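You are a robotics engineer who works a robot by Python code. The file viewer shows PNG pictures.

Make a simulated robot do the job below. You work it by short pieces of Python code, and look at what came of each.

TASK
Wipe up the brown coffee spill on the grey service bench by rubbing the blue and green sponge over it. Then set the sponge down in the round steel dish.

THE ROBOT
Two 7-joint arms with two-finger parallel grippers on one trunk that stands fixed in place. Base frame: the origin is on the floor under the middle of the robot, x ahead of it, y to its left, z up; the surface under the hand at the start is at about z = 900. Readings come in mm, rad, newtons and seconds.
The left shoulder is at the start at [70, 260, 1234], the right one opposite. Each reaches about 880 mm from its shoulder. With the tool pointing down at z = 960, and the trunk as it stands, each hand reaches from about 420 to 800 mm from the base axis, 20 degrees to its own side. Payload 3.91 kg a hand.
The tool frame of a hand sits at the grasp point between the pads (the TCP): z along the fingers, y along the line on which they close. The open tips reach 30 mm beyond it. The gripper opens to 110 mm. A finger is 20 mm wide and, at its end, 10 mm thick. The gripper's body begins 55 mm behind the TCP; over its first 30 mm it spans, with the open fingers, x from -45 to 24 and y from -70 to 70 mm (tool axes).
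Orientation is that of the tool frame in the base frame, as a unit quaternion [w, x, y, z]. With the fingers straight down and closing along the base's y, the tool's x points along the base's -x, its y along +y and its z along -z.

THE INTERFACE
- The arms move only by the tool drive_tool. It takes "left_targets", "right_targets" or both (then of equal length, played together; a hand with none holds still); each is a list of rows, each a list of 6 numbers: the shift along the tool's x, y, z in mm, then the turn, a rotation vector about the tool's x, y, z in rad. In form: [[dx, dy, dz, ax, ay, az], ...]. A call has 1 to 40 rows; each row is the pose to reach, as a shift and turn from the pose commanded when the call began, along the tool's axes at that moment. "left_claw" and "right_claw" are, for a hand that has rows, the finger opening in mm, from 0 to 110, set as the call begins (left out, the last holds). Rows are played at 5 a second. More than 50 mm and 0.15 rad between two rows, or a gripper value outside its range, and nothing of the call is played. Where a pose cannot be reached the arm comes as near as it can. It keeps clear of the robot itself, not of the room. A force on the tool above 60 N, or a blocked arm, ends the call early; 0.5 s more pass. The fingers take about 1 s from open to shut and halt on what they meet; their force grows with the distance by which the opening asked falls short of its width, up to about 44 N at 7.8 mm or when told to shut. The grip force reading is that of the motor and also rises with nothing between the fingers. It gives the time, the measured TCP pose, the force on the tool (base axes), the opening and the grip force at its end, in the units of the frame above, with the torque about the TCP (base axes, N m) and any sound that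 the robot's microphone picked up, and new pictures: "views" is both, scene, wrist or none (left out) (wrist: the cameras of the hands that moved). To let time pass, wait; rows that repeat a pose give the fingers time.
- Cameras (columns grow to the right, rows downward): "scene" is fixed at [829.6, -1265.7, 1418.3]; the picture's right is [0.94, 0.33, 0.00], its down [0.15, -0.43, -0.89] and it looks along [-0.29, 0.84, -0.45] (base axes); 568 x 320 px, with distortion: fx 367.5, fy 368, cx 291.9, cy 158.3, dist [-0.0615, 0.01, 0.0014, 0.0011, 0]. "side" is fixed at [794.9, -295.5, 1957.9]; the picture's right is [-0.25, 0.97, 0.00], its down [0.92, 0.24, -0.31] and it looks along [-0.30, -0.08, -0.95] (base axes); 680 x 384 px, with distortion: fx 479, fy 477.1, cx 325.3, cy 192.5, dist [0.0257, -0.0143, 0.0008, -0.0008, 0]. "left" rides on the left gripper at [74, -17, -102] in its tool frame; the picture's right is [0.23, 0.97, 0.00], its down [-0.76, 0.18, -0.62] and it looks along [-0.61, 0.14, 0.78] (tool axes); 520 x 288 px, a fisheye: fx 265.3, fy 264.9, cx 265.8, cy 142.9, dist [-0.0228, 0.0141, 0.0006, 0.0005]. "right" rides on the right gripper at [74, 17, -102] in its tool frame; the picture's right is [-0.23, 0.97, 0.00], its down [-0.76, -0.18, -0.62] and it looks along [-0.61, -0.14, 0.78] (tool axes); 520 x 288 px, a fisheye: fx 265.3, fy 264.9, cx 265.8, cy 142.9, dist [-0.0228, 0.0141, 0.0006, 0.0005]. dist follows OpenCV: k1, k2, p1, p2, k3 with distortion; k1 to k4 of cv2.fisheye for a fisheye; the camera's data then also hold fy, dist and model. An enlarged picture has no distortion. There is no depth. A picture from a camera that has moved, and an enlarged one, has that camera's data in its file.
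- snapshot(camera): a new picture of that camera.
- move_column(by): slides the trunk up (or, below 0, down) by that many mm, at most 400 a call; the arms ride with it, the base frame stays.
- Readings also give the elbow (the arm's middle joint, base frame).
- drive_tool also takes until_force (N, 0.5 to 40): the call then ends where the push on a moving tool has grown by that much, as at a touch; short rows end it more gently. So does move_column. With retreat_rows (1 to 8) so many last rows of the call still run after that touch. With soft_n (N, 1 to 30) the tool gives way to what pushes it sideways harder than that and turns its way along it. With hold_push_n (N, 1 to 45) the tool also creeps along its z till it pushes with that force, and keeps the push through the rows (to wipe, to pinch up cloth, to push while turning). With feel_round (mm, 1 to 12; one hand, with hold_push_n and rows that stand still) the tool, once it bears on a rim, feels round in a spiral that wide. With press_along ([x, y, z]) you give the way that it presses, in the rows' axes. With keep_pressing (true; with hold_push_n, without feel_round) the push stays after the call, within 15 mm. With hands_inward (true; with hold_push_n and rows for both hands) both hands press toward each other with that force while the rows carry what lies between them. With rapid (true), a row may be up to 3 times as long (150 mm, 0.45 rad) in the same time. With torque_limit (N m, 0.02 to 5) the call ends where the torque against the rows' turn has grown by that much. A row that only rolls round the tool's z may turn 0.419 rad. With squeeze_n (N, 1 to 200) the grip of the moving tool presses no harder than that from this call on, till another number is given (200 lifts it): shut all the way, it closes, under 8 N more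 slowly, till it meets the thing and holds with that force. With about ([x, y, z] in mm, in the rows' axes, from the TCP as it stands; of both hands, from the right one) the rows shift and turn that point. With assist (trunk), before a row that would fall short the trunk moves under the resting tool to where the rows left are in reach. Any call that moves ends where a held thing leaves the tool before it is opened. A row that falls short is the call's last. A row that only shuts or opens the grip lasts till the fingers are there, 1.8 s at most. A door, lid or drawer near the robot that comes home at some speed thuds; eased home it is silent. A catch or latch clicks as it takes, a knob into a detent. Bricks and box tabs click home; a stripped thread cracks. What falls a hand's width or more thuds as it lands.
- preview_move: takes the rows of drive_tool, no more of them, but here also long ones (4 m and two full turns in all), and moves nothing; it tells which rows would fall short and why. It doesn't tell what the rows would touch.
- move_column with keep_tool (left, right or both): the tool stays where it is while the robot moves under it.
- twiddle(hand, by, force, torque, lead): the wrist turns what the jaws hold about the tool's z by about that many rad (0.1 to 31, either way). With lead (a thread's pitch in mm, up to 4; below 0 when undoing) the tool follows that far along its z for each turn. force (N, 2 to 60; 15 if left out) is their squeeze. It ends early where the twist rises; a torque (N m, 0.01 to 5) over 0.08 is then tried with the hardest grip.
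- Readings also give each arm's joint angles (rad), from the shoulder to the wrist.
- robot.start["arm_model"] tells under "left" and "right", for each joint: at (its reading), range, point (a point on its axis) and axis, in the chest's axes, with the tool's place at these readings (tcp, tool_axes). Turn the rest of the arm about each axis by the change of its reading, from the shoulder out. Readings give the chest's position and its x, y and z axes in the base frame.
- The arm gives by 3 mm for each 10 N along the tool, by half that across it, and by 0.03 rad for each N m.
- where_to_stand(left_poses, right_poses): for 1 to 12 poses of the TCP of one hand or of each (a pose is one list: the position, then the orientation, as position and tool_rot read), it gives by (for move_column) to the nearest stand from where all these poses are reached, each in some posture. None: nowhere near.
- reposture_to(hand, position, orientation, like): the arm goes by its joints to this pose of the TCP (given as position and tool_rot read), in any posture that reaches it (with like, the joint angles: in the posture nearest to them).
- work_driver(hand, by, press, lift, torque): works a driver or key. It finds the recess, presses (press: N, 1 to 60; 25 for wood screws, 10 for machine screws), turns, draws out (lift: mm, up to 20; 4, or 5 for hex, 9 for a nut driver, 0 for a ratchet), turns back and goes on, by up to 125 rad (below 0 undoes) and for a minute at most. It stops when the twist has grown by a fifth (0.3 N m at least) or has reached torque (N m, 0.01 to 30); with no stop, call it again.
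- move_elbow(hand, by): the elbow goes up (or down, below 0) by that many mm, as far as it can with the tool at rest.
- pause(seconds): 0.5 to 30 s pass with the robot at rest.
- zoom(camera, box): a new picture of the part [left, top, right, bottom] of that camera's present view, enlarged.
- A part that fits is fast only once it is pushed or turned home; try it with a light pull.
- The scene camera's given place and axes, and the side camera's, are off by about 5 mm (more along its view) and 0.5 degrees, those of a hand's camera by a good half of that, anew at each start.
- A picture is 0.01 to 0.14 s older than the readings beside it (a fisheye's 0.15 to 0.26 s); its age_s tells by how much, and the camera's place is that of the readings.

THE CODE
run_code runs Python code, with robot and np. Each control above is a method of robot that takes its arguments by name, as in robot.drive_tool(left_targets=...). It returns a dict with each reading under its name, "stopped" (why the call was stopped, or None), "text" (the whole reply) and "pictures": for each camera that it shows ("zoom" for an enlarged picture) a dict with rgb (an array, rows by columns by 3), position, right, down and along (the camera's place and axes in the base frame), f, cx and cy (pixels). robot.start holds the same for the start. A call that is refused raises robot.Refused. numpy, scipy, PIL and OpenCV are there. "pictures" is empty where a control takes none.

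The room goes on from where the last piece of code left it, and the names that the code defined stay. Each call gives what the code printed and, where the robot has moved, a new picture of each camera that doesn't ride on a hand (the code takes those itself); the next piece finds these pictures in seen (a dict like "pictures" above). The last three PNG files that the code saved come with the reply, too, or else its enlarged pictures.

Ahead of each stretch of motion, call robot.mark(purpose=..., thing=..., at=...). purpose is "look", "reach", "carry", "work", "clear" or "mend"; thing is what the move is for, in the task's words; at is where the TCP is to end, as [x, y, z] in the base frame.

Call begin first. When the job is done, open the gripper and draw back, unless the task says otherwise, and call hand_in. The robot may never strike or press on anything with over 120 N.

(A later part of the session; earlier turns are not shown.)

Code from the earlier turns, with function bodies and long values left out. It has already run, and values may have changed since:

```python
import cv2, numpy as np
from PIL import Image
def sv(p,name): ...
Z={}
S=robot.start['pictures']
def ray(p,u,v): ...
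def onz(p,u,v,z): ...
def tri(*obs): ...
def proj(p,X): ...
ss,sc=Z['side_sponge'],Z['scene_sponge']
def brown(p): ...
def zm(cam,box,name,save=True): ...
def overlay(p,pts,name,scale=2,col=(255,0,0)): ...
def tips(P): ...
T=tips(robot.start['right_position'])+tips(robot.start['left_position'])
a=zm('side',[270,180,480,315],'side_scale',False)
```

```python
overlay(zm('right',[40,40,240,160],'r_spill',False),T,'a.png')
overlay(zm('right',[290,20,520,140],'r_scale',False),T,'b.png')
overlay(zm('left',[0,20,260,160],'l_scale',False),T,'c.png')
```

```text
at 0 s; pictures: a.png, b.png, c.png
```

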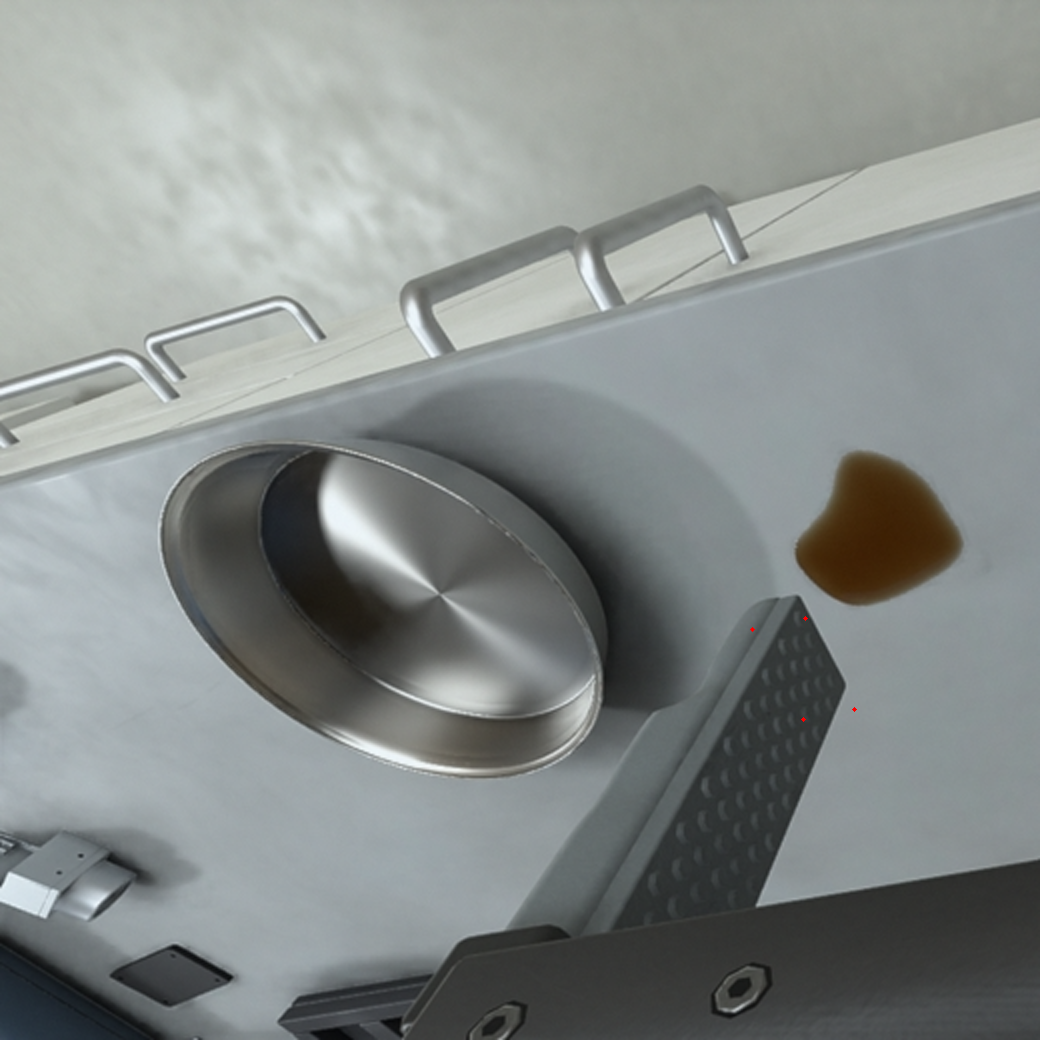

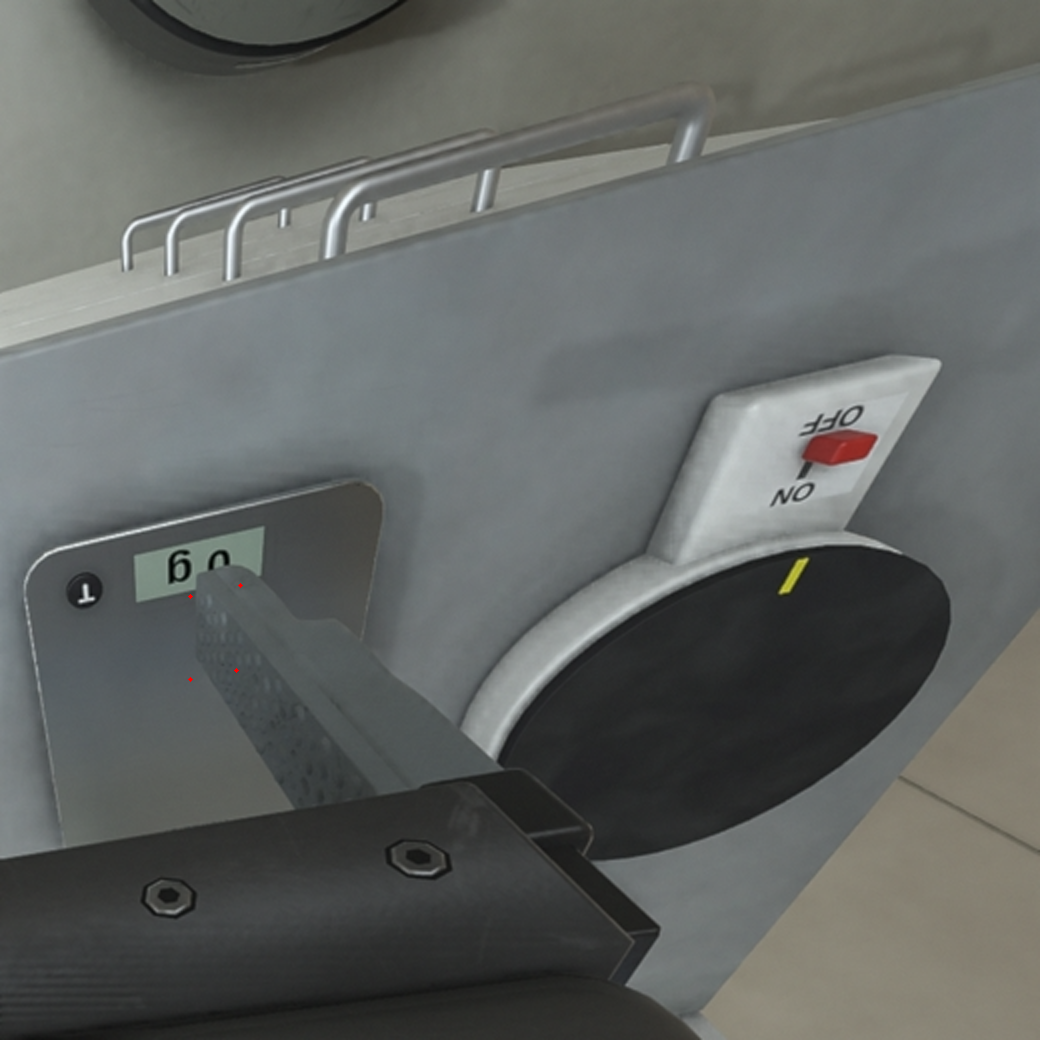

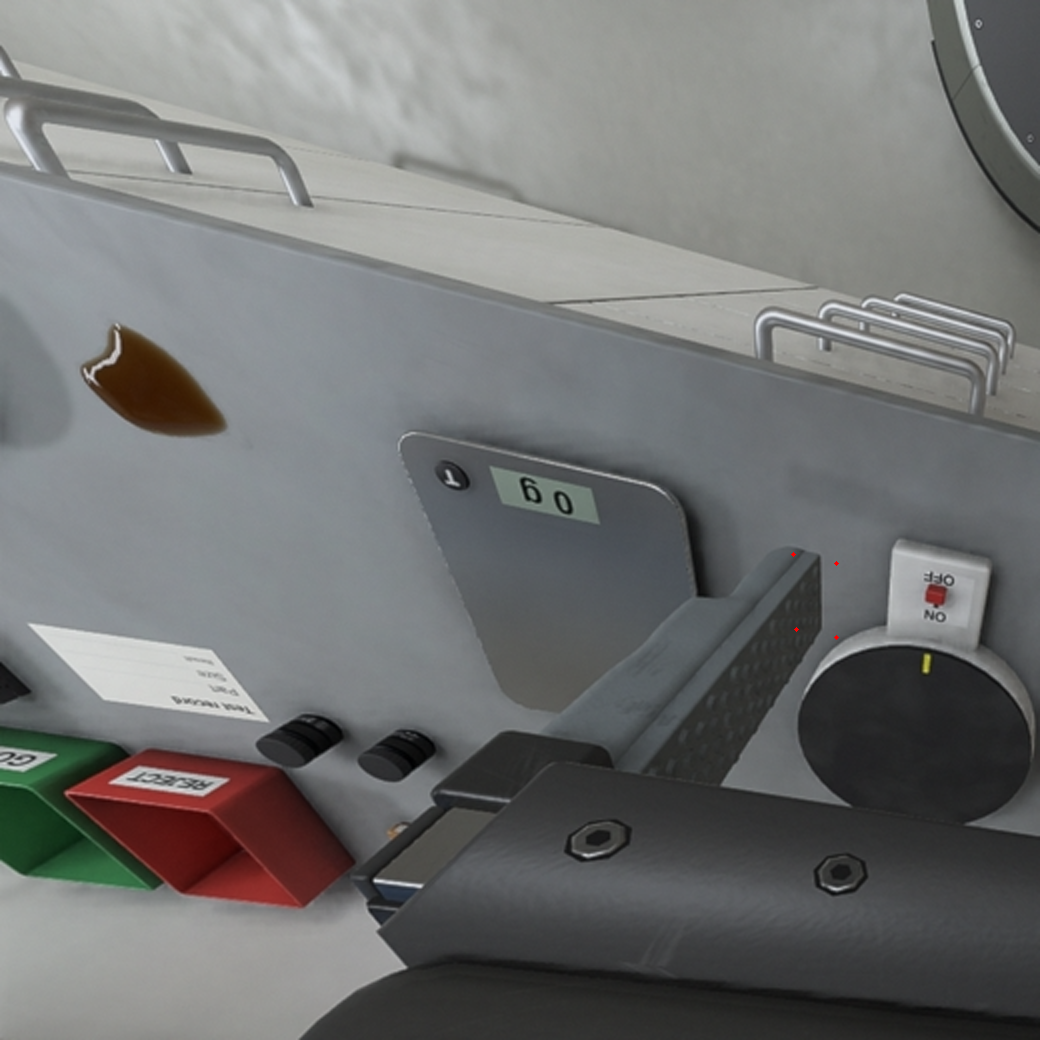

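```python
from scipy.optimize import least_squares
from scipy.spatial.transform import Rotation as Rot, Slerp
PR=np.array(robot.start['right_position']);PL=np.array(robot.start['left_position'])
def camof(n): return 'side' if n.startswith('side') else 'scene' if n.startswith('scene') else 'right' if n.startswith('r') else 'left'
def o2(n,u,v): return (camof(n),)+ray(Z[n],(u+.5)/2-.5,(v+.5)/2-.5)
def o1(n,u,v): return (camof(n),)+ray(Z[n] if n in Z else S[n],u,v)
known=[(PR+[10,-55,-30],o2('side_rh',362,513)),(PR+[-10,-55,-30],o2('side_rh',398,408)),(PR+[10,55,-30],o2('side_rh',1019,671)),
(PL+[10,-55,-30],o2('side_lh',184,522)),(PL+[10,55,-30],o2('side_lh',933,694)),
(PR+[-10,55,-30],o2('scene_rh',626,395)),(PR+[10,55,-30],o2('scene_rh',705,404)),(PR+[10,-55,-30],o2('scene_rh',484,570)),
(PL+[-10,55,-30],o2('scene_lh',471,422)),(PL+[10,55,-30],o2('scene_lh',532,426)),(PL+[10,-55,-30],o2('scene_lh',406,490)),
(PR+[-10,-55,-30],o2('r_spill',799,594)),(PR+[10,-55,-30],o2('r_spill',846,686)),(PR+[-10,55,-30],o2('r_scale',196,573)),(PR+[10,55,-30],o2('r_scale',196,655)),
(PL+[-10,-55,-30],o2('l_scale',820,553)),(PL+[10,-55,-30],o2('l_scale',821,627))]
feat={'disp1':[o2('side_scale',386,154),o2('scene_scale',167,405),o2('r_scale',134,555),o2('l_scale',489,466)],
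'disp2':[o2('side_scale',534,190),o2('scene_scale',221,335),o2('r_scale',265,527),o2('l_scale',591,488)],
'disp3':[o2('side_scale',520,247),o2('scene_scale',280,344),o2('l_scale',600,525)],
'disp4':[o2('side_scale',372,210),o2('scene_scale',229,415),o2('r_scale',136,602),o2('l_scale',502,503)],
'yel':[o2('side_scale',1093,499),o2('scene_scale',549,93),o2('r_scale',794,576),o2('l_scale',926,663)],
'hex':[o2('side_scale',338,640),o2('scene_scale',688,448)],
'dish':[o1('side_spill',239,184),o1('scene_spill',246,210),o2('r_spill',440,595)],
'spill':[o1('side_spill',487,285),o1('scene_spill',408,67),o2('r_spill',878,533),o2('l_scale',150,388)],
'card1':[o1('side',115,257),o1('scene',314,294),o2('l_scale',28,624)],
'card2':[o1('side',171,269),o1('scene',329,250),o2('l_scale',213,648)],
}
cams=['side','scene','right','left']
def solve(known,feat):
    names=list(feat)
    def init(ob):
        A=np.zeros((3,3));b=np.zeros(3)
        for c,o,d in ob: M=np.eye(3)-np.outer(d,d);A+=M;b+=M@o
        return np.linalg.solve(A,b)
    x0=np.r_[np.zeros(24),np.concatenate([init(feat[n]) for n in names])]
    def err(x,X,ob):
        c,o,d=ob;i=cams.index(c);o=o+x[6*i:6*i+3];d=Rot.from_rotvec(x[6*i+3:6*i+6]).apply(d);v=X-o;return v-d*(v@d)
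    def res(x):
        r=[]
        for i,c in enumerate(cams):
            k=1 if i<2 else .6
            r+=list(x[6*i:6*i+3]/(6*k))+list(x[6*i+3:6*i+6]/(0.009*k))
        for X,ob in known: r+=list(err(x,X,ob)/0.8)
        for j,n in enumerate(names):
            for ob in feat[n]: r+=list(err(x,x[24+3*j:27+3*j],ob)/(2 if n in('spill','card1','card2') else .6))
        return np.array(r)
    s=least_squares(res,x0,x_scale='jac');x=s.x
    for i,c in enumerate(cams): print(c,x[6*i:6*i+3],np.degrees(x[6*i+3:6*i+6]).round(2).tolist())
    for j,n in enumerate(names): print(n,x[24+3*j:27+3*j],[round(float(np.linalg.norm(err(x,x[24+3*j:27+3*j],ob))),1) for ob in feat[n]])
    print([round(float(np.linalg.norm(err(x,X,ob))),1) for X,ob in known])
    return {c:x[6*i:6*i+6] for i,c in enumerate(cams)}
COR=solve(known,feat)
def cor(p,c):
    q=dict(p);R=Rot.from_rotvec(COR[c][3:]);q['position']=p['position']+COR[c][:3]
    for k in('right','down','along'):q[k]=R.apply(p[k])
    return q
C={n:cor(p,camof(n)) for n,p in list(Z.items())+list(S.items())}
ss,sc=C['side_sponge'],C['scene_sponge']
print(tri((ss,204,148),(sc,219,196)),tri((ss,347,83),(sc,143,127)),tri((ss,435,307),(sc,321,92)))
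for z in (925,930,935):
    print(z,[onz(ss,u,v,z) for u,v in [(198,144),(349,76),(441,310)]], [onz(sc,u,v,z) for u,v in [(217,199),(137,126),(322,89),(411,158)]])
print('bottom',[onz(sc,u,v,900) for u,v in [(212,261),(133,186),(400,218)]])
print('spill outline',[onz(C['side_spill'],u,v,900)[:2] for u,v in [(432,280),(440,265),(475,255),(505,237),(525,245),(535,270),(532,305),(515,319),(470,320),(440,313)]])
print('spill outline',[onz(C['right'],u/2,v/2,900)[:2] for u,v in [(347,180),(363,155),(375,130),(395,128),(420,145),(436,172),(420,192),(385,210),(360,203)]])
for z in (935,940,945):
    for p,pts in ((C['side_spill'],[(110,185),(235,63),(340,155),(205,275),(150,97),(300,85),(303,232),(135,243)]),(C['scene_spill'],[(106,195),(250,93),(370,155),(215,262)])):
        P=np.array([onz(p,u,v,z)[:2] for u,v in pts]); A=np.c_[2*P,np.ones(len(P))]; s=np.linalg.lstsq(A,(P**2).sum(1),rcond=None)[0]; print(z,s[:2],np.sqrt(s[2]+s[:2]@s[:2]))
for z in (1200,1250,1280,1300,1320):
    print(z,onz(C['scene_shelf'],272,200,z),onz(C['scene_shelf'],303,39,z),onz(ss,0,248,z),onz(ss,490,384,z))
print('weights',tri((C['side'],177,305),(C['scene'],367,229)),tri((C['side'],211,315),(C['scene'],372,210)))
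print('bottle',onz(C['scene'],438,212,900),'stamp',onz(C['scene'],433,250,900))
print('scale',[onz(C['side_scale'],u/2,v/2,918) for u,v in [(262,98),(672,195),(545,752),(108,635)]])
print('edge',onz(C['side'],0,93,900),onz(C['side'],537,222,900))
```

```text
side [-4.3  1.  -9.4] [-0.22, 0.43, 0.1]
scene [3.6 5.8 5.1] [0.06, -0.04, -0.01]
right [ 4.3 -1.6  0.5] [0.26, -0.16, -0.02]
left [ 3.3  2.2 -3.2] [0.18, -0.07, 0.09]
disp1 [ 491.9 -378.9  918.4] [0.2, 0.2, 0.3, 0.2]
disp2 [ 491.8 -318.9  918.6] [0.1, 0.3, 0.4, 0.2]
disp3 [ 515.8 -318.8  918.9] [0.1, 0.4, 0.5]
disp4 [ 515.7 -378.8  918.4] [0.3, 0.4, 0.3, 0.3]
yel [561.9 -89.8 940.2] [0.2, 0.2, 0.1, 0.2]
hex [ 679.2 -348.5  918.8] [0.2, 0.2]
dish [ 476.9 -760.6  911. ] [0.1, 0.1, 0.2]
spill [ 498.6 -581.1  899.6] [1.4, 0.8, 1.5, 1.8]
card1 [ 713.3 -792.8  901.4] [0.8, 0.2, 0.8]
card2 [ 708.1 -666.   899.7] [0.8, 1.4, 0.7]
[0.7, 0.5, 0.9, 0.8, 0.7, 0.5, 0.3, 0.8, 0.2, 0.3, 0.4, 0.3, 0.5, 0.5, 0.8, 0.2, 0.4]
(array([ 793.5, -414. ,  930.6]), [0.1, 0.1]) (array([ 756.1, -366.6,  930.4]), [0.2, 0.2]) (array([ 826.4, -311.7,  931.8]), [0.6, 0.6])
925 [array([ 792.6, -417.3,  925. ]), array([ 752.9, -366.9,  925. ]), array([ 827.7, -309.3,  925. ])] [array([ 792.7, -407.1,  925. ]), array([ 752.9, -356.7,  925. ]), array([ 826. , -295.7,  925. ]), array([ 866.3, -346. ,  925. ])]
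930 [array([ 792.6, -416.7,  930. ]), array([ 753.1, -366.6,  930. ]), array([ 827.5, -309.2,  930. ])] [array([ 793.1, -415.6,  930. ]), array([ 753.7, -365.8,  930. ]), array([ 826. , -305.3,  930. ]), array([ 865.9, -355.2,  930. ])]
935 [array([ 792.6, -416.1,  935. ]), array([ 753.3, -366.2,  935. ]), array([ 827.3, -309.1,  935. ])] [array([ 793.5, -424.2,  935. ]), array([ 754.5, -374.9,  935. ]), array([ 826.1, -315. ,  935. ]), array([ 865.6, -364.3,  935. ])]
bottom [array([ 794.4, -414.9,  900. ]), array([ 754.9, -365.3,  900. ]), array([ 865.9, -354.3,  900. ])]
spill outline [array([ 505.9, -617.3]), array([ 494.6, -615.5]), array([ 482. , -595.2]), array([ 464.8, -579.7]), array([ 466.9, -565.1]), array([ 482.1, -553.3]), array([ 505.9, -547.9]), array([ 518. , -555.9]), array([ 526.1, -584.3]), array([ 526.4, -605. ])]
spill outline [array([ 495.3, -614.9]), array([ 479.9, -595.1]), array([ 464.4, -579.4]), array([ 467.1, -565.1]), array([ 484.3, -552.3]), array([ 507.5, -547.9]), array([ 519.9, -564.6]), array([ 527.4, -596. ]), array([ 516.4, -612.8])]
935 [ 474.8 -763.7] 74.38769276379163
935 [ 472.2 -754.4] 75.93748649382775
940 [ 476.4 -761.4] 74.02071575968111
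940 [ 475.9 -759.6] 75.1601250611553
945 [ 478.  -759.1] 73.65373875558569
945 [ 479.6 -764.7] 74.38276362848077
1200 [ 825.6 -662.5 1200. ] [ 826.5  954.2 1200. ] [ 833.2 -430.5 1200. ] [ 833.  -287.1 1200. ]
1250 [ 827.3 -796.2 1250. ] [ 828.   458.7 1250. ] [ 830.4 -421.4 1250. ] [ 830.2 -287.6 1250. ]
1280 [ 828.3 -876.4 1280. ] [ 828.9  161.4 1280. ] [ 828.7 -416.  1280. ] [ 828.5 -287.9 1280. ]
1300 [ 829.  -929.9 1300. ] [ 829.5  -36.8 1300. ] [ 827.5 -412.3 1300. ] [ 827.3 -288.1 1300. ]
1320 [ 829.7 -983.4 1320. ] [ 830.1 -234.9 1320. ] [ 826.4 -408.7 1320. ] [ 826.2 -288.3 1320. ]
weights (array([ 777.7, -615.4,  935.8]), [0.5, 0.5]) (array([ 778.4, -541.3,  935.7]), [0.5, 0.5])
bottle [ 929.7 -444.3  900. ] stamp [ 919.  -594.4  900. ]
scale [array([ 482. , -432.3,  918. ]), array([ 480.2, -265.8,  918. ]), array([ 699.6, -264.1,  918. ]), array([ 699.2, -431.8,  918. ])]
edge [  401.1 -1223.6   900. ] [400.2  94.5 900. ]
at 0 s; pictures: none, as the robot has not moved
```

```python
SP=np.array([809.7,-361.6]); YAW=np.radians(38.9)
R0=Rot.from_matrix(np.diag([-1.,1,-1]))
def ori(yaw,tilt): return Rot.from_euler('z',yaw)*Rot.from_euler('y',-tilt)*R0
def q_of(R): x,y,z,w=R.as_quat(); return [w,x,y,z]
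def R_of(q): return Rot.from_quat([q[1],q[2],q[3],q[0]])
def rows_from(P0,Rc,poses): return [[float(a) for a in np.r_[Rc.inv().apply(np.array(P)-P0),(Rc.inv()*R).as_rotvec()]] for P,R in poses]
CP=PR.copy(); CR=R_of(robot.start['right_tool_rot'])
print(ori(YAW,.5).as_matrix().round(2).tolist())
for t in (0,10,15,20,25,30,35,40,45):
    tt=np.radians(t);R=ori(YAW,tt);zax=R.apply([0,0,1])
    zt=909+30*np.cos(tt)+10*np.sin(tt)
    P=np.r_[SP-zax[:2]*18,zt]
    w=robot.where_to_stand(right_poses=[[float(a) for a in list(P)+q_of(R)]])
    pv=robot.preview_move(right_targets=rows_from(CP,CR,[(P+[-40,-30,80],R),(P,R)]))
    print(t,P,w['text'],'|',pv['text'])
```

```text
[[-0.68, -0.63, 0.37], [-0.55, 0.78, 0.3], [-0.48, 0.0, -0.88]]
0 [ 809.7 -361.6  939. ] by: None | right hand would fall short: row 1, 2 (row 1: joint 1, 2 at its end (1 is at the shoulder); short by 159.0 mm and 0.297 rad; no clear posture reaches the last pose from here; with assist the robot looks for a place from which the rows are in reach)
10 [ 807.3 -363.6  940.3] by: None | right hand would fall short: row 1, 2 (row 1: joint 1, 2 at its end (1 is at the shoulder); short by 124.0 mm and 0.244 rad; no clear posture reaches the last pose from here; with assist the robot looks for a place from which the rows are in reach)
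15 [ 806.1 -364.5  940.6] by: None | right hand would fall short: row 1, 2 (row 1: joint 1, 2 at its end (1 is at the shoulder); short by 103.0 mm and 0.192 rad; no clear posture reaches the last pose from here; it does with the tool turned by [-0.052, -0.506, -0.087] rad about the base axes; with assist the robot looks for a place from which the rows are in reach)
20 [ 804.9 -365.5  940.6] by: None | right hand would fall short: row 1, 2 (row 1: joint 1, 2 at its end (1 is at the shoulder); short by 83.0 mm and 0.157 rad; no clear posture reaches the last pose from here; it does with the tool turned by [-0.035, -0.506, -0.122] rad about the base axes; with assist the robot looks for a place from which the rows are in reach)
25 [ 803.8 -366.4  940.4] by: None | right hand would fall short: row 1, 2 (row 1: joint 1, 2 at its end (1 is at the shoulder); short by 62.0 mm and 0.14 rad; the last pose is in reach with the trunk moved by -100.0 mm; with assist the robot looks for a place from which the rows are in reach)
30 [ 802.7 -367.3  940. ] by: None | right hand would fall short: row 1, 2 (row 1: joint 1, 2 at its end (1 is at the shoulder); short by 44.0 mm and 0.105 rad; another posture of the arm reaches the last pose; with assist the robot looks for a place from which the rows are in reach)
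35 [ 801.7 -368.1  939.3] by: None | right hand would fall short: row 1, 2 (row 1: joint 1, 2 at its end (1 is at the shoulder); short by 32.0 mm and 0.07 rad; another posture of the arm reaches the last pose; with assist the robot looks for a place from which the rows are in reach)
40 [ 800.7 -368.9  938.4] by: None | right hand would fall short: row 1, 2 (row 1: joint 1, 2 at its end (1 is at the shoulder); short by 26.0 mm and 0.07 rad; another posture of the arm reaches the last pose; with assist the robot looks for a place from which the rows are in reach)
45 [ 799.8 -369.6  937.3] by: -200.0 | right hand would fall short: row 1, 2 (row 1: joint 1, 2 at its end (1 is at the shoulder); short by 25.0 mm and 0.07 rad; another posture of the arm reaches the last pose; with assist the robot looks for a place from which the rows are in reach)
at 0 s; pictures: scene, side
```

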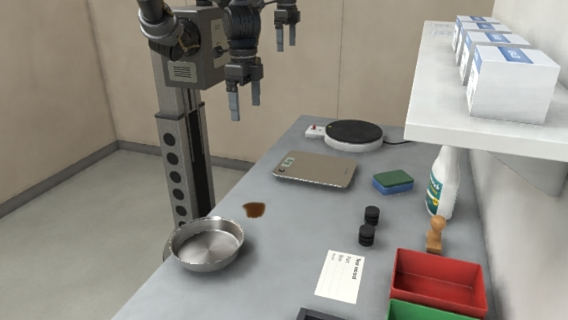

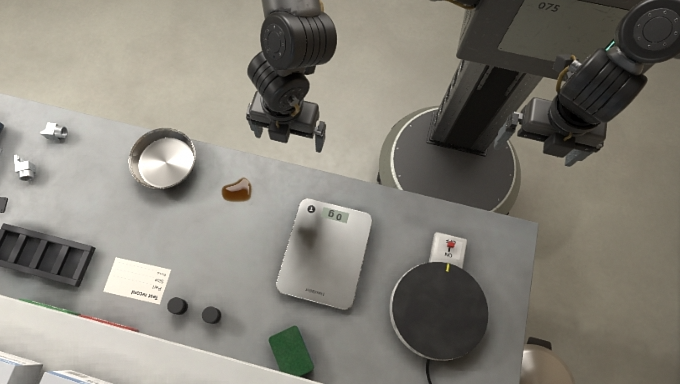

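```python
AM=robot.start['arm_model']['right']
Q0=np.array(AM['at']);RG=np.array(AM['range']);PT=np.array(AM['point']);AX=np.array(AM['axis']);AX/=np.linalg.norm(AX,axis=1)[:,None]
def rodr(a,t):
    K=np.array([[0,-a[2],a[1]],[a[2],0,-a[0]],[-a[1],a[0],0]]);return np.eye(3)+np.sin(t)*K+(1-np.cos(t))*K@K
def fk(q,cz=1233.5):
    R=np.eye(3);t=np.array([0,0,cz]);pts=[]
    for i in range(7):
        pts.append(R@PT[i]+t)
        Ri=rodr(AX[i],q[i]-Q0[i]); t=t+R@(PT[i]-Ri@PT[i]); R=R@Ri
    return R@np.array(AM['tcp'])+t,R@np.array(AM['tool_axes']).T,np.array(pts)
def ik(P,R,qs,cz=1233.5,m=0.03,w=0.3):
    Rm=R.as_matrix()
    def f(q):
        p,r,_=fk(q,cz);return np.r_[p-P,300*Rot.from_matrix(r@Rm.T).as_rotvec(),w*(q-qs)]
    s=least_squares(f,np.clip(qs,RG[:,0]+m+1e-3,RG[:,1]-m-1e-3),bounds=(RG[:,0]+m,RG[:,1]-m),max_nfev=60)
    return s.x,np.linalg.norm(s.fun[:6])
for j4 in (0.04,0.2,0.3,0.4,0.5,0.6,0.8,1.0):
    q=Q0.copy();q[3]=j4;_,_,pp=fk(q);print(j4,np.linalg.norm(pp[5]-pp[1]).round(1),end='; ')
print()
def grasp(t,off=0):
    tt=np.radians(t);R=ori(YAW,tt);zax=R.apply([0,0,1])
    return np.r_[SP-zax[:2]*18-off*np.array([np.cos(YAW),np.sin(YAW)]),909+30*np.cos(tt)+10*np.sin(tt)],R
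for t in (20,25,30,35,40,45):
    P,R=grasp(t)
    for dz in (0,-100,-150,-200,-250):
        qa,ea=ik(P,R,Q0,1233.5+dz); qb,eb=ik(P,R,np.array([1.6,.5,-1.5,.8,0,0,0.]),1233.5+dz)
        W=P-190*R.apply([0,0,1])
        print(t,dz,np.linalg.norm(W-[70,-260,1233.5+dz]).round(),'A',ea.round(1),qa.round(2).tolist(),'B',eb.round(1),qb.round(2).tolist())
```

```text
0.04 651.3; 0.2 653.3; 0.3 652.4; 0.4 650.0; 0.5 646.1; 0.6 640.6; 0.8 625.0; 1.0 603.4; 
20 0 709.0 A 134.1 [-1.12, 2.54, 0.48, 1.33, -0.3, 0.37, 1.87] B 24.0 [1.52, 0.23, -2.54, 0.24, -0.5, 0.95, 1.67]
20 -100 700.0 A 98.5 [-1.12, 2.54, 0.68, 1.18, -0.54, 0.49, 1.75] B 22.9 [1.7, 0.23, -2.54, 0.31, -0.68, 1.01, 1.58]
20 -150 701.0 A 91.2 [-1.12, 2.54, 0.82, 1.11, -0.7, 0.52, 1.65] B 27.3 [1.79, 0.24, -2.54, 0.35, -0.76, 1.03, 1.54]
20 -200 705.0 A 91.2 [-1.12, 2.54, 0.97, 1.04, -0.88, 0.51, 1.54] B 34.8 [1.87, 0.24, -2.54, 0.38, -0.82, 1.04, 1.52]
20 -250 713.0 A 97.6 [-1.12, 2.54, 1.14, 0.97, -1.06, 0.45, 1.43] B 45.0 [1.96, 0.24, -2.54, 0.41, -0.88, 1.05, 1.5]
25 0 700.0 A 125.6 [-1.12, 2.54, 0.44, 1.33, -0.21, 0.36, 1.9] B 12.2 [1.49, 0.25, -2.54, 0.21, -0.37, 0.97, 1.76]
25 -100 690.0 A 85.8 [-1.12, 2.54, 0.64, 1.18, -0.43, 0.5, 1.79] B 9.0 [1.67, 0.25, -2.54, 0.27, -0.56, 1.04, 1.65]
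25 -150 690.0 A 76.6 [-1.12, 2.54, 0.77, 1.1, -0.59, 0.54, 1.7] B 12.8 [1.76, 0.25, -2.54, 0.31, -0.65, 1.06, 1.61]
25 -200 694.0 A 75.3 [-1.12, 2.54, 0.93, 1.02, -0.78, 0.54, 1.58] B 19.8 [1.85, 0.26, -2.54, 0.34, -0.72, 1.08, 1.58]
25 -250 701.0 A 81.2 [-1.12, 2.54, 1.11, 0.95, -0.97, 0.5, 1.46] B 29.7 [1.94, 0.26, -2.54, 0.38, -0.78, 1.09, 1.55]
30 0 692.0 A 119.0 [-1.12, 2.54, 0.4, 1.34, -0.12, 0.33, 1.93] B 2.1 [1.46, 0.27, -2.54, 0.18, -0.2, 0.98, 1.86]
30 -100 680.0 A 74.8 [-1.12, 2.54, 0.59, 1.18, -0.31, 0.49, 1.85] B 0.0 [1.67, 0.29, -2.46, 0.31, -0.52, 0.99, 1.64]
30 -150 680.0 A 63.1 [-1.12, 2.54, 0.72, 1.09, -0.47, 0.55, 1.76] B 0.0 [1.76, 0.29, -2.52, 0.32, -0.52, 1.06, 1.68]
30 -200 683.0 A 60.0 [-1.12, 2.54, 0.88, 1.01, -0.67, 0.58, 1.63] B 5.1 [1.83, 0.27, -2.54, 0.3, -0.6, 1.12, 1.65]
30 -250 690.0 A 65.1 [-1.12, 2.54, 1.07, 0.94, -0.88, 0.55, 1.5] B 14.5 [1.91, 0.27, -2.54, 0.34, -0.67, 1.13, 1.62]
35 0 685.0 A 114.6 [-1.12, 2.54, 0.36, 1.35, -0.02, 0.3, 1.97] B 0.0 [1.48, 0.32, -2.28, 0.27, -0.4, 0.86, 1.59]
35 -100 672.0 A 65.9 [-1.12, 2.54, 0.53, 1.18, -0.19, 0.48, 1.91] B 0.0 [1.67, 0.35, -2.18, 0.36, -0.71, 0.84, 1.4]
35 -150 671.0 A 51.3 [-1.12, 2.54, 0.66, 1.09, -0.33, 0.56, 1.82] B 0.0 [1.76, 0.35, -2.26, 0.37, -0.72, 0.9, 1.45]
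35 -200 673.0 A 45.7 [-1.12, 2.54, 0.82, 1.01, -0.53, 0.61, 1.7] B 0.0 [1.84, 0.33, -2.38, 0.37, -0.66, 1.01, 1.55]
35 -250 680.0 A 49.3 [-1.12, 2.54, 1.01, 0.93, -0.76, 0.6, 1.55] B 0.0 [1.9, 0.3, -2.53, 0.33, -0.52, 1.14, 1.72]
40 0 679.0 A 112.5 [-1.12, 2.54, 0.32, 1.36, 0.07, 0.26, 2.0] B 0.0 [1.46, 0.38, -2.0, 0.31, -0.56, 0.73, 1.33]
40 -100 664.0 A 59.7 [-1.12, 2.54, 0.47, 1.19, -0.05, 0.45, 1.96] B 0.0 [1.63, 0.42, -1.88, 0.38, -0.85, 0.67, 1.18]
40 -150 662.0 A 42.0 [-1.12, 2.54, 0.59, 1.1, -0.18, 0.55, 1.9] B 0.0 [1.73, 0.41, -1.96, 0.4, -0.87, 0.73, 1.23]
40 -200 664.0 A 32.8 [-1.12, 2.54, 0.75, 1.0, -0.38, 0.62, 1.79] B 0.0 [1.82, 0.39, -2.11, 0.4, -0.84, 0.84, 1.34]
40 -250 670.0 A 34.1 [-1.12, 2.54, 0.95, 0.92, -0.63, 0.64, 1.62] B 0.0 [1.9, 0.36, -2.29, 0.39, -0.73, 0.99, 1.49]
45 0 674.0 A 112.8 [-1.12, 2.54, 0.28, 1.37, 0.17, 0.22, 2.02] B 0.0 [1.42, 0.43, -1.74, 0.34, -0.65, 0.63, 1.13]
45 -100 658.0 A 56.4 [-1.12, 2.54, 0.41, 1.21, 0.08, 0.4, 2.02] B 0.0 [1.57, 0.48, -1.55, 0.41, -0.95, 0.48, 0.98]
45 -150 655.0 A 35.8 [-1.12, 2.54, 0.51, 1.11, -0.02, 0.52, 1.98] B 0.0 [1.67, 0.49, -1.64, 0.46, -0.97, 0.53, 1.06]
45 -200 656.0 A 22.6 [-1.12, 2.54, 0.67, 1.01, -0.2, 0.62, 1.89] B 0.0 [1.77, 0.45, -1.79, 0.42, -0.98, 0.65, 1.13]
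45 -250 661.0 A 19.9 [-1.12, 2.54, 0.87, 0.91, -0.46, 0.68, 1.72] B 0.0 [1.88, 0.42, -2.01, 0.42, -0.89, 0.81, 1.29]
at 0 s; pictures: none, as the robot has not moved
```

```python
Pg,Rg=grasp(37,3)
for Pp in ([640,-450,1070],[700,-430,1040],[730,-420,1020]):
  Pp=np.array(Pp,float)
  for seed in ([1.6,.5,-1.5,.8,0,0,0.8],[1.2,.6,-1.0,1.0,0,0,0.5],[2.0,.7,-2.0,1.0,0,0,1.5],[1.6,.7,-2.0,1.0,0,0,1.5],[1.0,.5,-.6,1.0,-.5,0,.3]):
    q,e=ik(Pp,Rg,np.array(seed))
    path=[fk(Q0+(q-Q0)*s) for s in np.linspace(0,1,11)]
    Pth=np.array([p[0] for p in path]);d=(Pp-PR)/np.linalg.norm(Pp-PR);v=Pth-PR;dev=np.linalg.norm(v-np.outer(v@d,d),axis=1)
    print(Pp,e.round(1),q.round(2).tolist(),'elbow',path[-1][2][3],'dev',dev.max().round(),'mid',Pth[5],'zmin',Pth[:,2].min().round(),'xmax',Pth[:,0].max().round())
q,e=ik(Pg,Rg,np.array([1.6,.5,-1.5,.8,0,0,0.8]));print('grasp',Pg,e,q.round(2).tolist(),fk(q)[2][3])
for yaw in (39,20,0,-20,-40):
    q2=q
    for P in ([490,-582,939],[470,-760,950]):
        q2,e=ik(np.array(P,float),ori(np.radians(yaw),np.radians(37)),q2);print(yaw,P,e.round(1),q2.round(2).tolist(),fk(q2)[2][3])
```

```text
[ 640. -450. 1070.] 0.0 [1.74, 1.07, -1.66, 1.39, -1.02, 0.27, 1.32] elbow [ 277.4 -576.1 1266.2] dev 168.0 mid [ 424.9 -603.9 1044.1] zmin 1006.0 xmax 640.0
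[ 640. -450. 1070.] 0.0 [1.47, 1.03, -1.17, 1.33, -1.26, 0.12, 1.19] elbow [ 287.8 -570.6 1222.9] dev 171.0 mid [ 432.6 -619.8 1067.5] zmin 1024.0 xmax 640.0
[ 640. -450. 1070.] 0.0 [2.1, 1.0, -2.33, 1.46, -0.62, 0.41, 1.54] elbow [ 273.8 -565.8 1328.3] dev 165.0 mid [ 428.6 -565.5 1002.7] zmin 974.0 xmax 640.0
[ 640. -450. 1070.] 0.0 [2.03, 1.02, -2.18, 1.45, -0.72, 0.39, 1.48] elbow [ 273.4 -570.2 1314. ] dev 165.0 mid [ 426.1 -576.3 1012.8] zmin 981.0 xmax 640.0
[ 640. -450. 1070.] 0.0 [1.31, 0.97, -0.83, 1.27, -1.44, -0.02, 1.11] elbow [ 299.3 -559.7 1193.1] dev 176.0 mid [ 440.6 -629.5 1080.8] zmin 1032.0 xmax 640.0
[ 700. -430. 1040.] 0.0 [1.66, 0.88, -1.67, 1.12, -0.96, 0.32, 1.25] elbow [ 334.  -531.8 1254.3] dev 193.0 mid [ 446.8 -613.1 1009.4] zmin 961.0 xmax 700.0
[ 700. -430. 1040.] 0.0 [1.46, 0.84, -1.2, 1.01, -1.22, 0.11, 1.04] elbow [ 342.4 -523.5 1215.1] dev 202.0 mid [ 454.9 -639.8 1036. ] zmin 981.0 xmax 700.0
[ 700. -430. 1040.] 0.0 [1.93, 0.83, -2.31, 1.22, -0.5, 0.49, 1.57] elbow [ 332.3 -523.2 1310.9] dev 190.0 mid [ 448.5 -568.5  966.9] zmin 927.0 xmax 700.0
[ 700. -430. 1040.] 0.0 [1.9, 0.84, -2.22, 1.21, -0.57, 0.47, 1.52] elbow [ 331.6 -526.  1302.9] dev 190.0 mid [ 447.3 -575.7  973.6] zmin 933.0 xmax 700.0
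[ 700. -430. 1040.] 0.0 [1.34, 0.78, -0.83, 0.93, -1.39, -0.1, 0.9] elbow [ 351.9 -510.  1188.2] dev 214.0 mid [ 464.7 -661.2 1056.4] zmin 991.0 xmax 700.0
[ 730. -420. 1020.] 0.0 [1.62, 0.77, -1.68, 0.93, -0.93, 0.36, 1.19] elbow [ 363.5 -500.3 1243.7] dev 211.0 mid [ 456.4 -620.2  986. ] zmin 930.0 xmax 730.0
[ 730. -420. 1020.] 0.0 [1.48, 0.73, -1.28, 0.81, -1.17, 0.17, 0.96] elbow [ 370.7 -490.7 1215.8] dev 222.0 mid [ 464.6 -649.4 1010.3] zmin 949.0 xmax 730.0
[ 730. -420. 1020.] 0.0 [1.84, 0.74, -2.3, 1.07, -0.45, 0.54, 1.59] elbow [ 360.7 -496.7 1292.6] dev 209.0 mid [ 455.5 -574.2  944.3] zmin 896.0 xmax 730.0
[ 730. -420. 1020.] 0.0 [1.82, 0.74, -2.24, 1.06, -0.51, 0.53, 1.54] elbow [ 360.3 -498.4 1287.4] dev 208.0 mid [ 455.  -579.3  949.3] zmin 901.0 xmax 730.0
[ 730. -420. 1020.] 0.0 [1.39, 0.68, -0.94, 0.7, -1.31, -0.05, 0.79] elbow [ 377.9 -478.7 1197. ] dev 237.0 mid [ 474.9 -676.5 1033.2] zmin 961.0 xmax 730.0
grasp [ 798.9 -370.3  939. ] 0.0038711809175665177 [1.49, 0.38, -2.16, 0.36, -0.47, 0.77, 1.47] [ 428.4 -375.3 1186.2]
39 [490, -582, 939] 0.1 [1.06, 1.47, -1.27, 1.5, -0.83, 0.35, 1.0] [ 134.5 -633.1 1207.7]
39 [470, -760, 950] 0.0 [1.59, 1.21, -2.27, 0.55, -0.68, 1.14, 0.74] [ 224.3 -606.3 1217.1]
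20 [490, -582, 939] 0.0 [0.29, 1.49, -0.48, 1.68, -0.75, 0.05, 1.34] [ 108.6 -636.  1199.1]
20 [470, -760, 950] 0.0 [-0.92, 1.81, 0.12, 1.05, -0.13, 0.73, 1.46] [ 161.8 -626.9 1264.7]
0 [490, -582, 939] 0.0 [0.07, 1.46, -0.23, 1.82, -0.79, -0.27, 1.68] [ 103.3 -635.1 1186.2]
0 [470, -760, 950] 0.0 [-0.59, 1.71, 0.03, 1.26, -0.38, 0.34, 1.58] [ 124.9 -634.6 1260.5]
-20 [490, -582, 939] 0.0 [1.71, 1.47, -2.03, 1.91, -0.75, -0.51, 2.19] [ 138.4 -633.3 1229.7]
-20 [470, -760, 950] 0.0 [1.73, 1.56, -2.01, 1.38, -0.66, -0.06, 1.75] [ 103.6 -638.  1225.6]
-40 [490, -582, 939] 0.0 [1.79, 1.31, -2.13, 1.92, -1.01, -0.67, 2.76] [ 192.4 -619.1 1244.7]
-40 [470, -760, 950] 0.0 [1.83, 1.51, -2.11, 1.46, -0.76, -0.33, 2.14] [ 122.3 -635.9 1231. ]
at 0 s; pictures: none, as the robot has not moved
```

```python
out=[]
for x in (560,600,640,680):
 for y in (-440,-400):
  for z in (1080,1110,1140):
   for yaw,t in ((38.9,37),(25,25),(20,37),(38.9,20)):
    Pp=np.array([x,y,z],float);Rp=ori(np.radians(yaw),np.radians(t))
    for seed in ([1.6,.5,-1.5,.8,0,0,0.8],[1.2,.6,-1.0,1.0,0,0,0.5]):
     q,e=ik(Pp,Rp,np.array(seed),m=.12)
     if e>1: continue
     Pth=np.array([fk(Q0+(q-Q0)*s)[0] for s in np.linspace(0,1,15)]);d=(Pp-PR)/np.linalg.norm(Pp-PR);v=Pth-PR;dev=np.linalg.norm(v-np.outer(v@d,d),axis=1).max()
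     L=np.linalg.norm(np.diff(Pth,axis=0),axis=1).sum()+np.linalg.norm(Pg-Pp)
     out.append((round(L),round(dev),round(min(z,PR[2])-Pth[:,2].min()),x,y,z,yaw,t,q.round(2).tolist()))
out.sort()
for o in out[:12]:print(o)
print()
for o in [o for o in out if o[2]<48][:25]:print(o)
```

```text
(685, 132, 28, 560, -440, 1080, 38.9, 37, [1.41, 1.24, -1.12, 1.73, -1.24, 0.12, 1.41])
(686, 133, 32, 560, -440, 1080, 20, 37, [1.41, 1.24, -1.12, 1.88, -1.25, -0.13, 1.82])
(690, 116, 33, 560, -400, 1080, 38.9, 37, [1.43, 1.2, -1.14, 1.83, -1.23, 0.06, 1.54])
(701, 121, 41, 560, -400, 1080, 20, 37, [1.46, 1.18, -1.17, 1.96, -1.27, -0.18, 1.95])
(701, 125, 40, 560, -440, 1110, 38.9, 37, [1.49, 1.22, -1.11, 1.72, -1.32, 0.14, 1.43])
(701, 148, 41, 600, -440, 1080, 20, 37, [1.43, 1.15, -1.13, 1.72, -1.25, -0.13, 1.73])
(703, 126, 45, 560, -440, 1110, 20, 37, [1.5, 1.23, -1.11, 1.87, -1.33, -0.09, 1.84])
(705, 148, 39, 600, -440, 1080, 38.9, 37, [1.45, 1.13, -1.14, 1.56, -1.26, 0.11, 1.33])
(706, 103, 47, 560, -400, 1110, 38.9, 37, [1.51, 1.18, -1.13, 1.82, -1.3, 0.09, 1.56])
(706, 133, 43, 600, -400, 1080, 38.9, 37, [1.46, 1.1, -1.16, 1.66, -1.24, 0.06, 1.45])
(712, 137, 49, 600, -400, 1080, 20, 37, [1.46, 1.1, -1.17, 1.8, -1.26, -0.18, 1.86])
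(717, 108, 54, 560, -400, 1110, 20, 37, [1.54, 1.17, -1.16, 1.95, -1.34, -0.14, 1.98])

(685, 132, 28, 560, -440, 1080, 38.9, 37, [1.41, 1.24, -1.12, 1.73, -1.24, 0.12, 1.41])
(686, 133, 32, 560, -440, 1080, 20, 37, [1.41, 1.24, -1.12, 1.88, -1.25, -0.13, 1.82])
(690, 116, 33, 560, -400, 1080, 38.9, 37, [1.43, 1.2, -1.14, 1.83, -1.23, 0.06, 1.54])
(701, 121, 41, 560, -400, 1080, 20, 37, [1.46, 1.18, -1.17, 1.96, -1.27, -0.18, 1.95])
(701, 125, 40, 560, -440, 1110, 38.9, 37, [1.49, 1.22, -1.11, 1.72, -1.32, 0.14, 1.43])
(701, 148, 41, 600, -440, 1080, 20, 37, [1.43, 1.15, -1.13, 1.72, -1.25, -0.13, 1.73])
(703, 126, 45, 560, -440, 1110, 20, 37, [1.5, 1.23, -1.11, 1.87, -1.33, -0.09, 1.84])
(705, 148, 39, 600, -440, 1080, 38.9, 37, [1.45, 1.13, -1.14, 1.56, -1.26, 0.11, 1.33])
(706, 103, 47, 560, -400, 1110, 38.9, 37, [1.51, 1.18, -1.13, 1.82, -1.3, 0.09, 1.56])
(706, 133, 43, 600, -400, 1080, 38.9, 37, [1.46, 1.1, -1.16, 1.66, -1.24, 0.06, 1.45])
(720, 139, 42, 560, -440, 1080, 38.9, 37, [1.77, 1.26, -1.62, 1.76, -1.06, 0.18, 1.47])
(723, 123, 46, 560, -400, 1080, 38.9, 37, [1.78, 1.22, -1.64, 1.85, -1.03, 0.12, 1.59])
(725, 142, 46, 560, -440, 1080, 20, 37, [1.78, 1.27, -1.62, 1.9, -1.08, -0.08, 1.86])
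at 0 s; pictures: none, as the robot has not moved
```

```python
Pp=np.array([590.,-420,1080]);ql,e=ik(Pp,Rg,np.array([1.3,.6,-1.1,1.0,0,0,0.5]),m=.12);print(ql.round(2).tolist(),e)
robot.mark(purpose='reach',thing='blue and green sponge',at=[float(a) for a in Pg])
r=robot.reposture_to(hand='right',position=Pp.tolist(),orientation=[float(a) for a in q_of(Rg)],like=ql.tolist())
print(r['text'])
CP=Pp.copy();CR=Rg
p=robot.snapshot(camera='right')['pictures']['right'];sv(p,'w.png');W1=p
```

```text
[1.51, 1.16, -1.24, 1.66, -1.2, 0.11, 1.43] 0.0008365650990576281
clock: 4.1
left_position: [385.7, -34.2, 1217.6]
left_tool_rot: [0.001, 0.001, 1.0, 0.0]
left_contact_force: [0.1, -0.1, -0.5]
left_wrist_torque: [-0.01, 0.0, -0.03]
left_width: 110.0
left_grasp_force: 0.2
left_joint angles: [2.601, -0.08, -2.0, 1.827, -0.737, 0.857, -2.653]
left_elbow: [275.5, 200.8, 1549.3]
right_position: [589.0, -420.4, 1080.2]
right_tool_rot: [0.301, -0.315, 0.894, 0.106]
right_contact_force: [0.2, -0.4, 0.5]
right_wrist_torque: [-0.01, 0.04, -0.01]
right_width: 110.1
right_grasp_force: 0.1
right_joint angles: [1.508, 1.155, -1.243, 1.663, -1.203, 0.105, 1.433]
right_elbow: [247.6, -593.5, 1230.9]
trunk travel left (down, up): [-744.0, 196.0]
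chest position: [0.7, -0.3, 1233.8]
chest axes: [[1.0, 0.0, -0.0002], [0.0, 1.0, 0.0001], [0.0002, -0.0001, 1.0]]
at 4 s; pictures: scene, side, w.png
```

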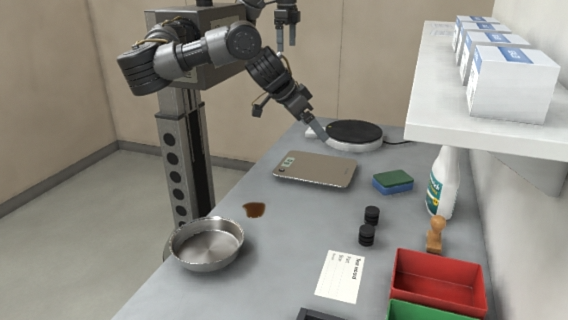

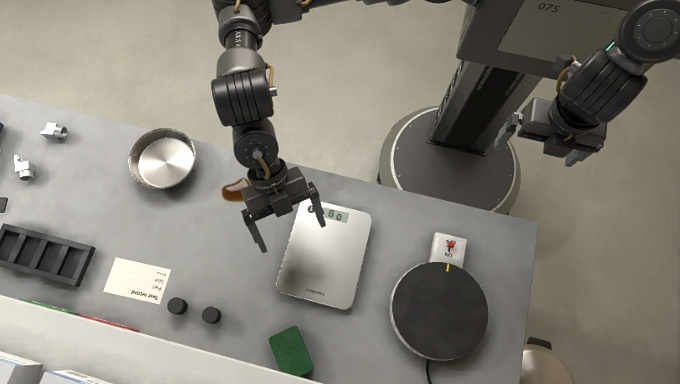

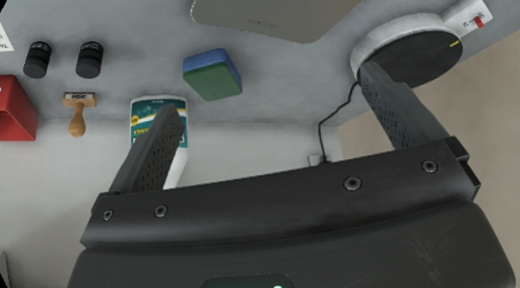

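```python
Rs=R_of(robot.start['right_tool_rot'])
def corw(p,Rnow):
    q=dict(p);D=Rnow*Rs.inv();R=Rot.from_rotvec(D.apply(COR['right'][3:]));q['position']=p['position']+D.apply(COR['right'][:3])
    for k in('right','down','along'):q[k]=R.apply(p[k])
    return q
def box(c,yaw,z0=900,z1=932,L=94,Wd=63.4):
    a=np.array([np.cos(yaw),np.sin(yaw)]);b=np.array([-a[1],a[0]])
    return [np.r_[c+i*a*L/2+j*b*Wd/2,z] for i in(-1,0,1) for j in(-1,0,1) for z in(z0,z1) if i or j]
overlay(corw(zm('right',[160,30,270,115],'r_sp',False),CR),box(SP,YAW),'a.png')
overlay(cor(zm('scene',[230,70,350,150],'scene_h2',False),'scene'),[CP+CR.apply(v) for v in([74,17,-102],[94,17,-102],[74,17,-82],[0,0,0],[10,-55,30])],'b.png')
from scipy.interpolate import CubicSpline
def bez(Ps,n,ease=True):
    Ps=np.array(Ps,float);t=np.linspace(0,1,400)[:,None,None];Q=np.repeat(Ps[None],400,0)
    while Q.shape[1]>1: Q=Q[:,:-1]*(1-t)+Q[:,1:]*t
    Q=Q[:,0];s=np.r_[0,np.cumsum(np.linalg.norm(np.diff(Q,axis=0),axis=1))];s/=s[-1]
    u=np.arange(1,n+1)/n
    if ease: u=.25*u+.75*(u*u*(3-2*u))
    return np.stack([np.interp(u,s,Q[:,k]) for k in range(3)],1),u
zax=Rg.apply([0,0,1])
path,u=bez([CP,CP+[90,0,-5],Pg-zax*60+[0,0,25],Pg],12)
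print(path)
print(robot.preview_move(right_targets=rows_from(CP,CR,[(P,Rg) for P in path]))['text'])
Rw=ori(0,np.radians(37))
full=[(P,Rg) for P in path]+[(Pg+[-20,-10,50],Rg),(np.array([640,-480,1010]),ori(np.radians(20),np.radians(37))),(np.array([490,-570,980]),Rw),(np.array([490,-570,937]),Rw),(np.array([445,-610,937]),Rw),(np.array([525,-550,937]),Rw),(np.array([480,-660,1010]),Rw),(np.array([463,-760,1000]),ori(-.2,np.radians(37))),(np.array([463,-760,945]),ori(-.2,np.radians(37)))]
print(robot.preview_move(right_targets=rows_from(CP,CR,full))['text'])
```

```text
[[ 599.6 -419.9 1079.2]
 [ 616.1 -419.3 1077. ]
 [ 637.7 -417.6 1072.1]
 [ 662.7 -414.6 1063.8]
 [ 689.1 -410.1 1052. ]
 [ 715.1 -404.3 1036.7]
 [ 739.1 -397.6 1018.7]
 [ 759.8 -390.5  999.2]
 [ 776.2 -383.6  979.6]
 [ 788.  -377.6  961.7]
 [ 795.4 -373.   947.5]
 [ 798.9 -370.3  939. ]]
every row is in reach
every row is in reach
at 4 s; pictures: scene, side, a.png, b.png
```

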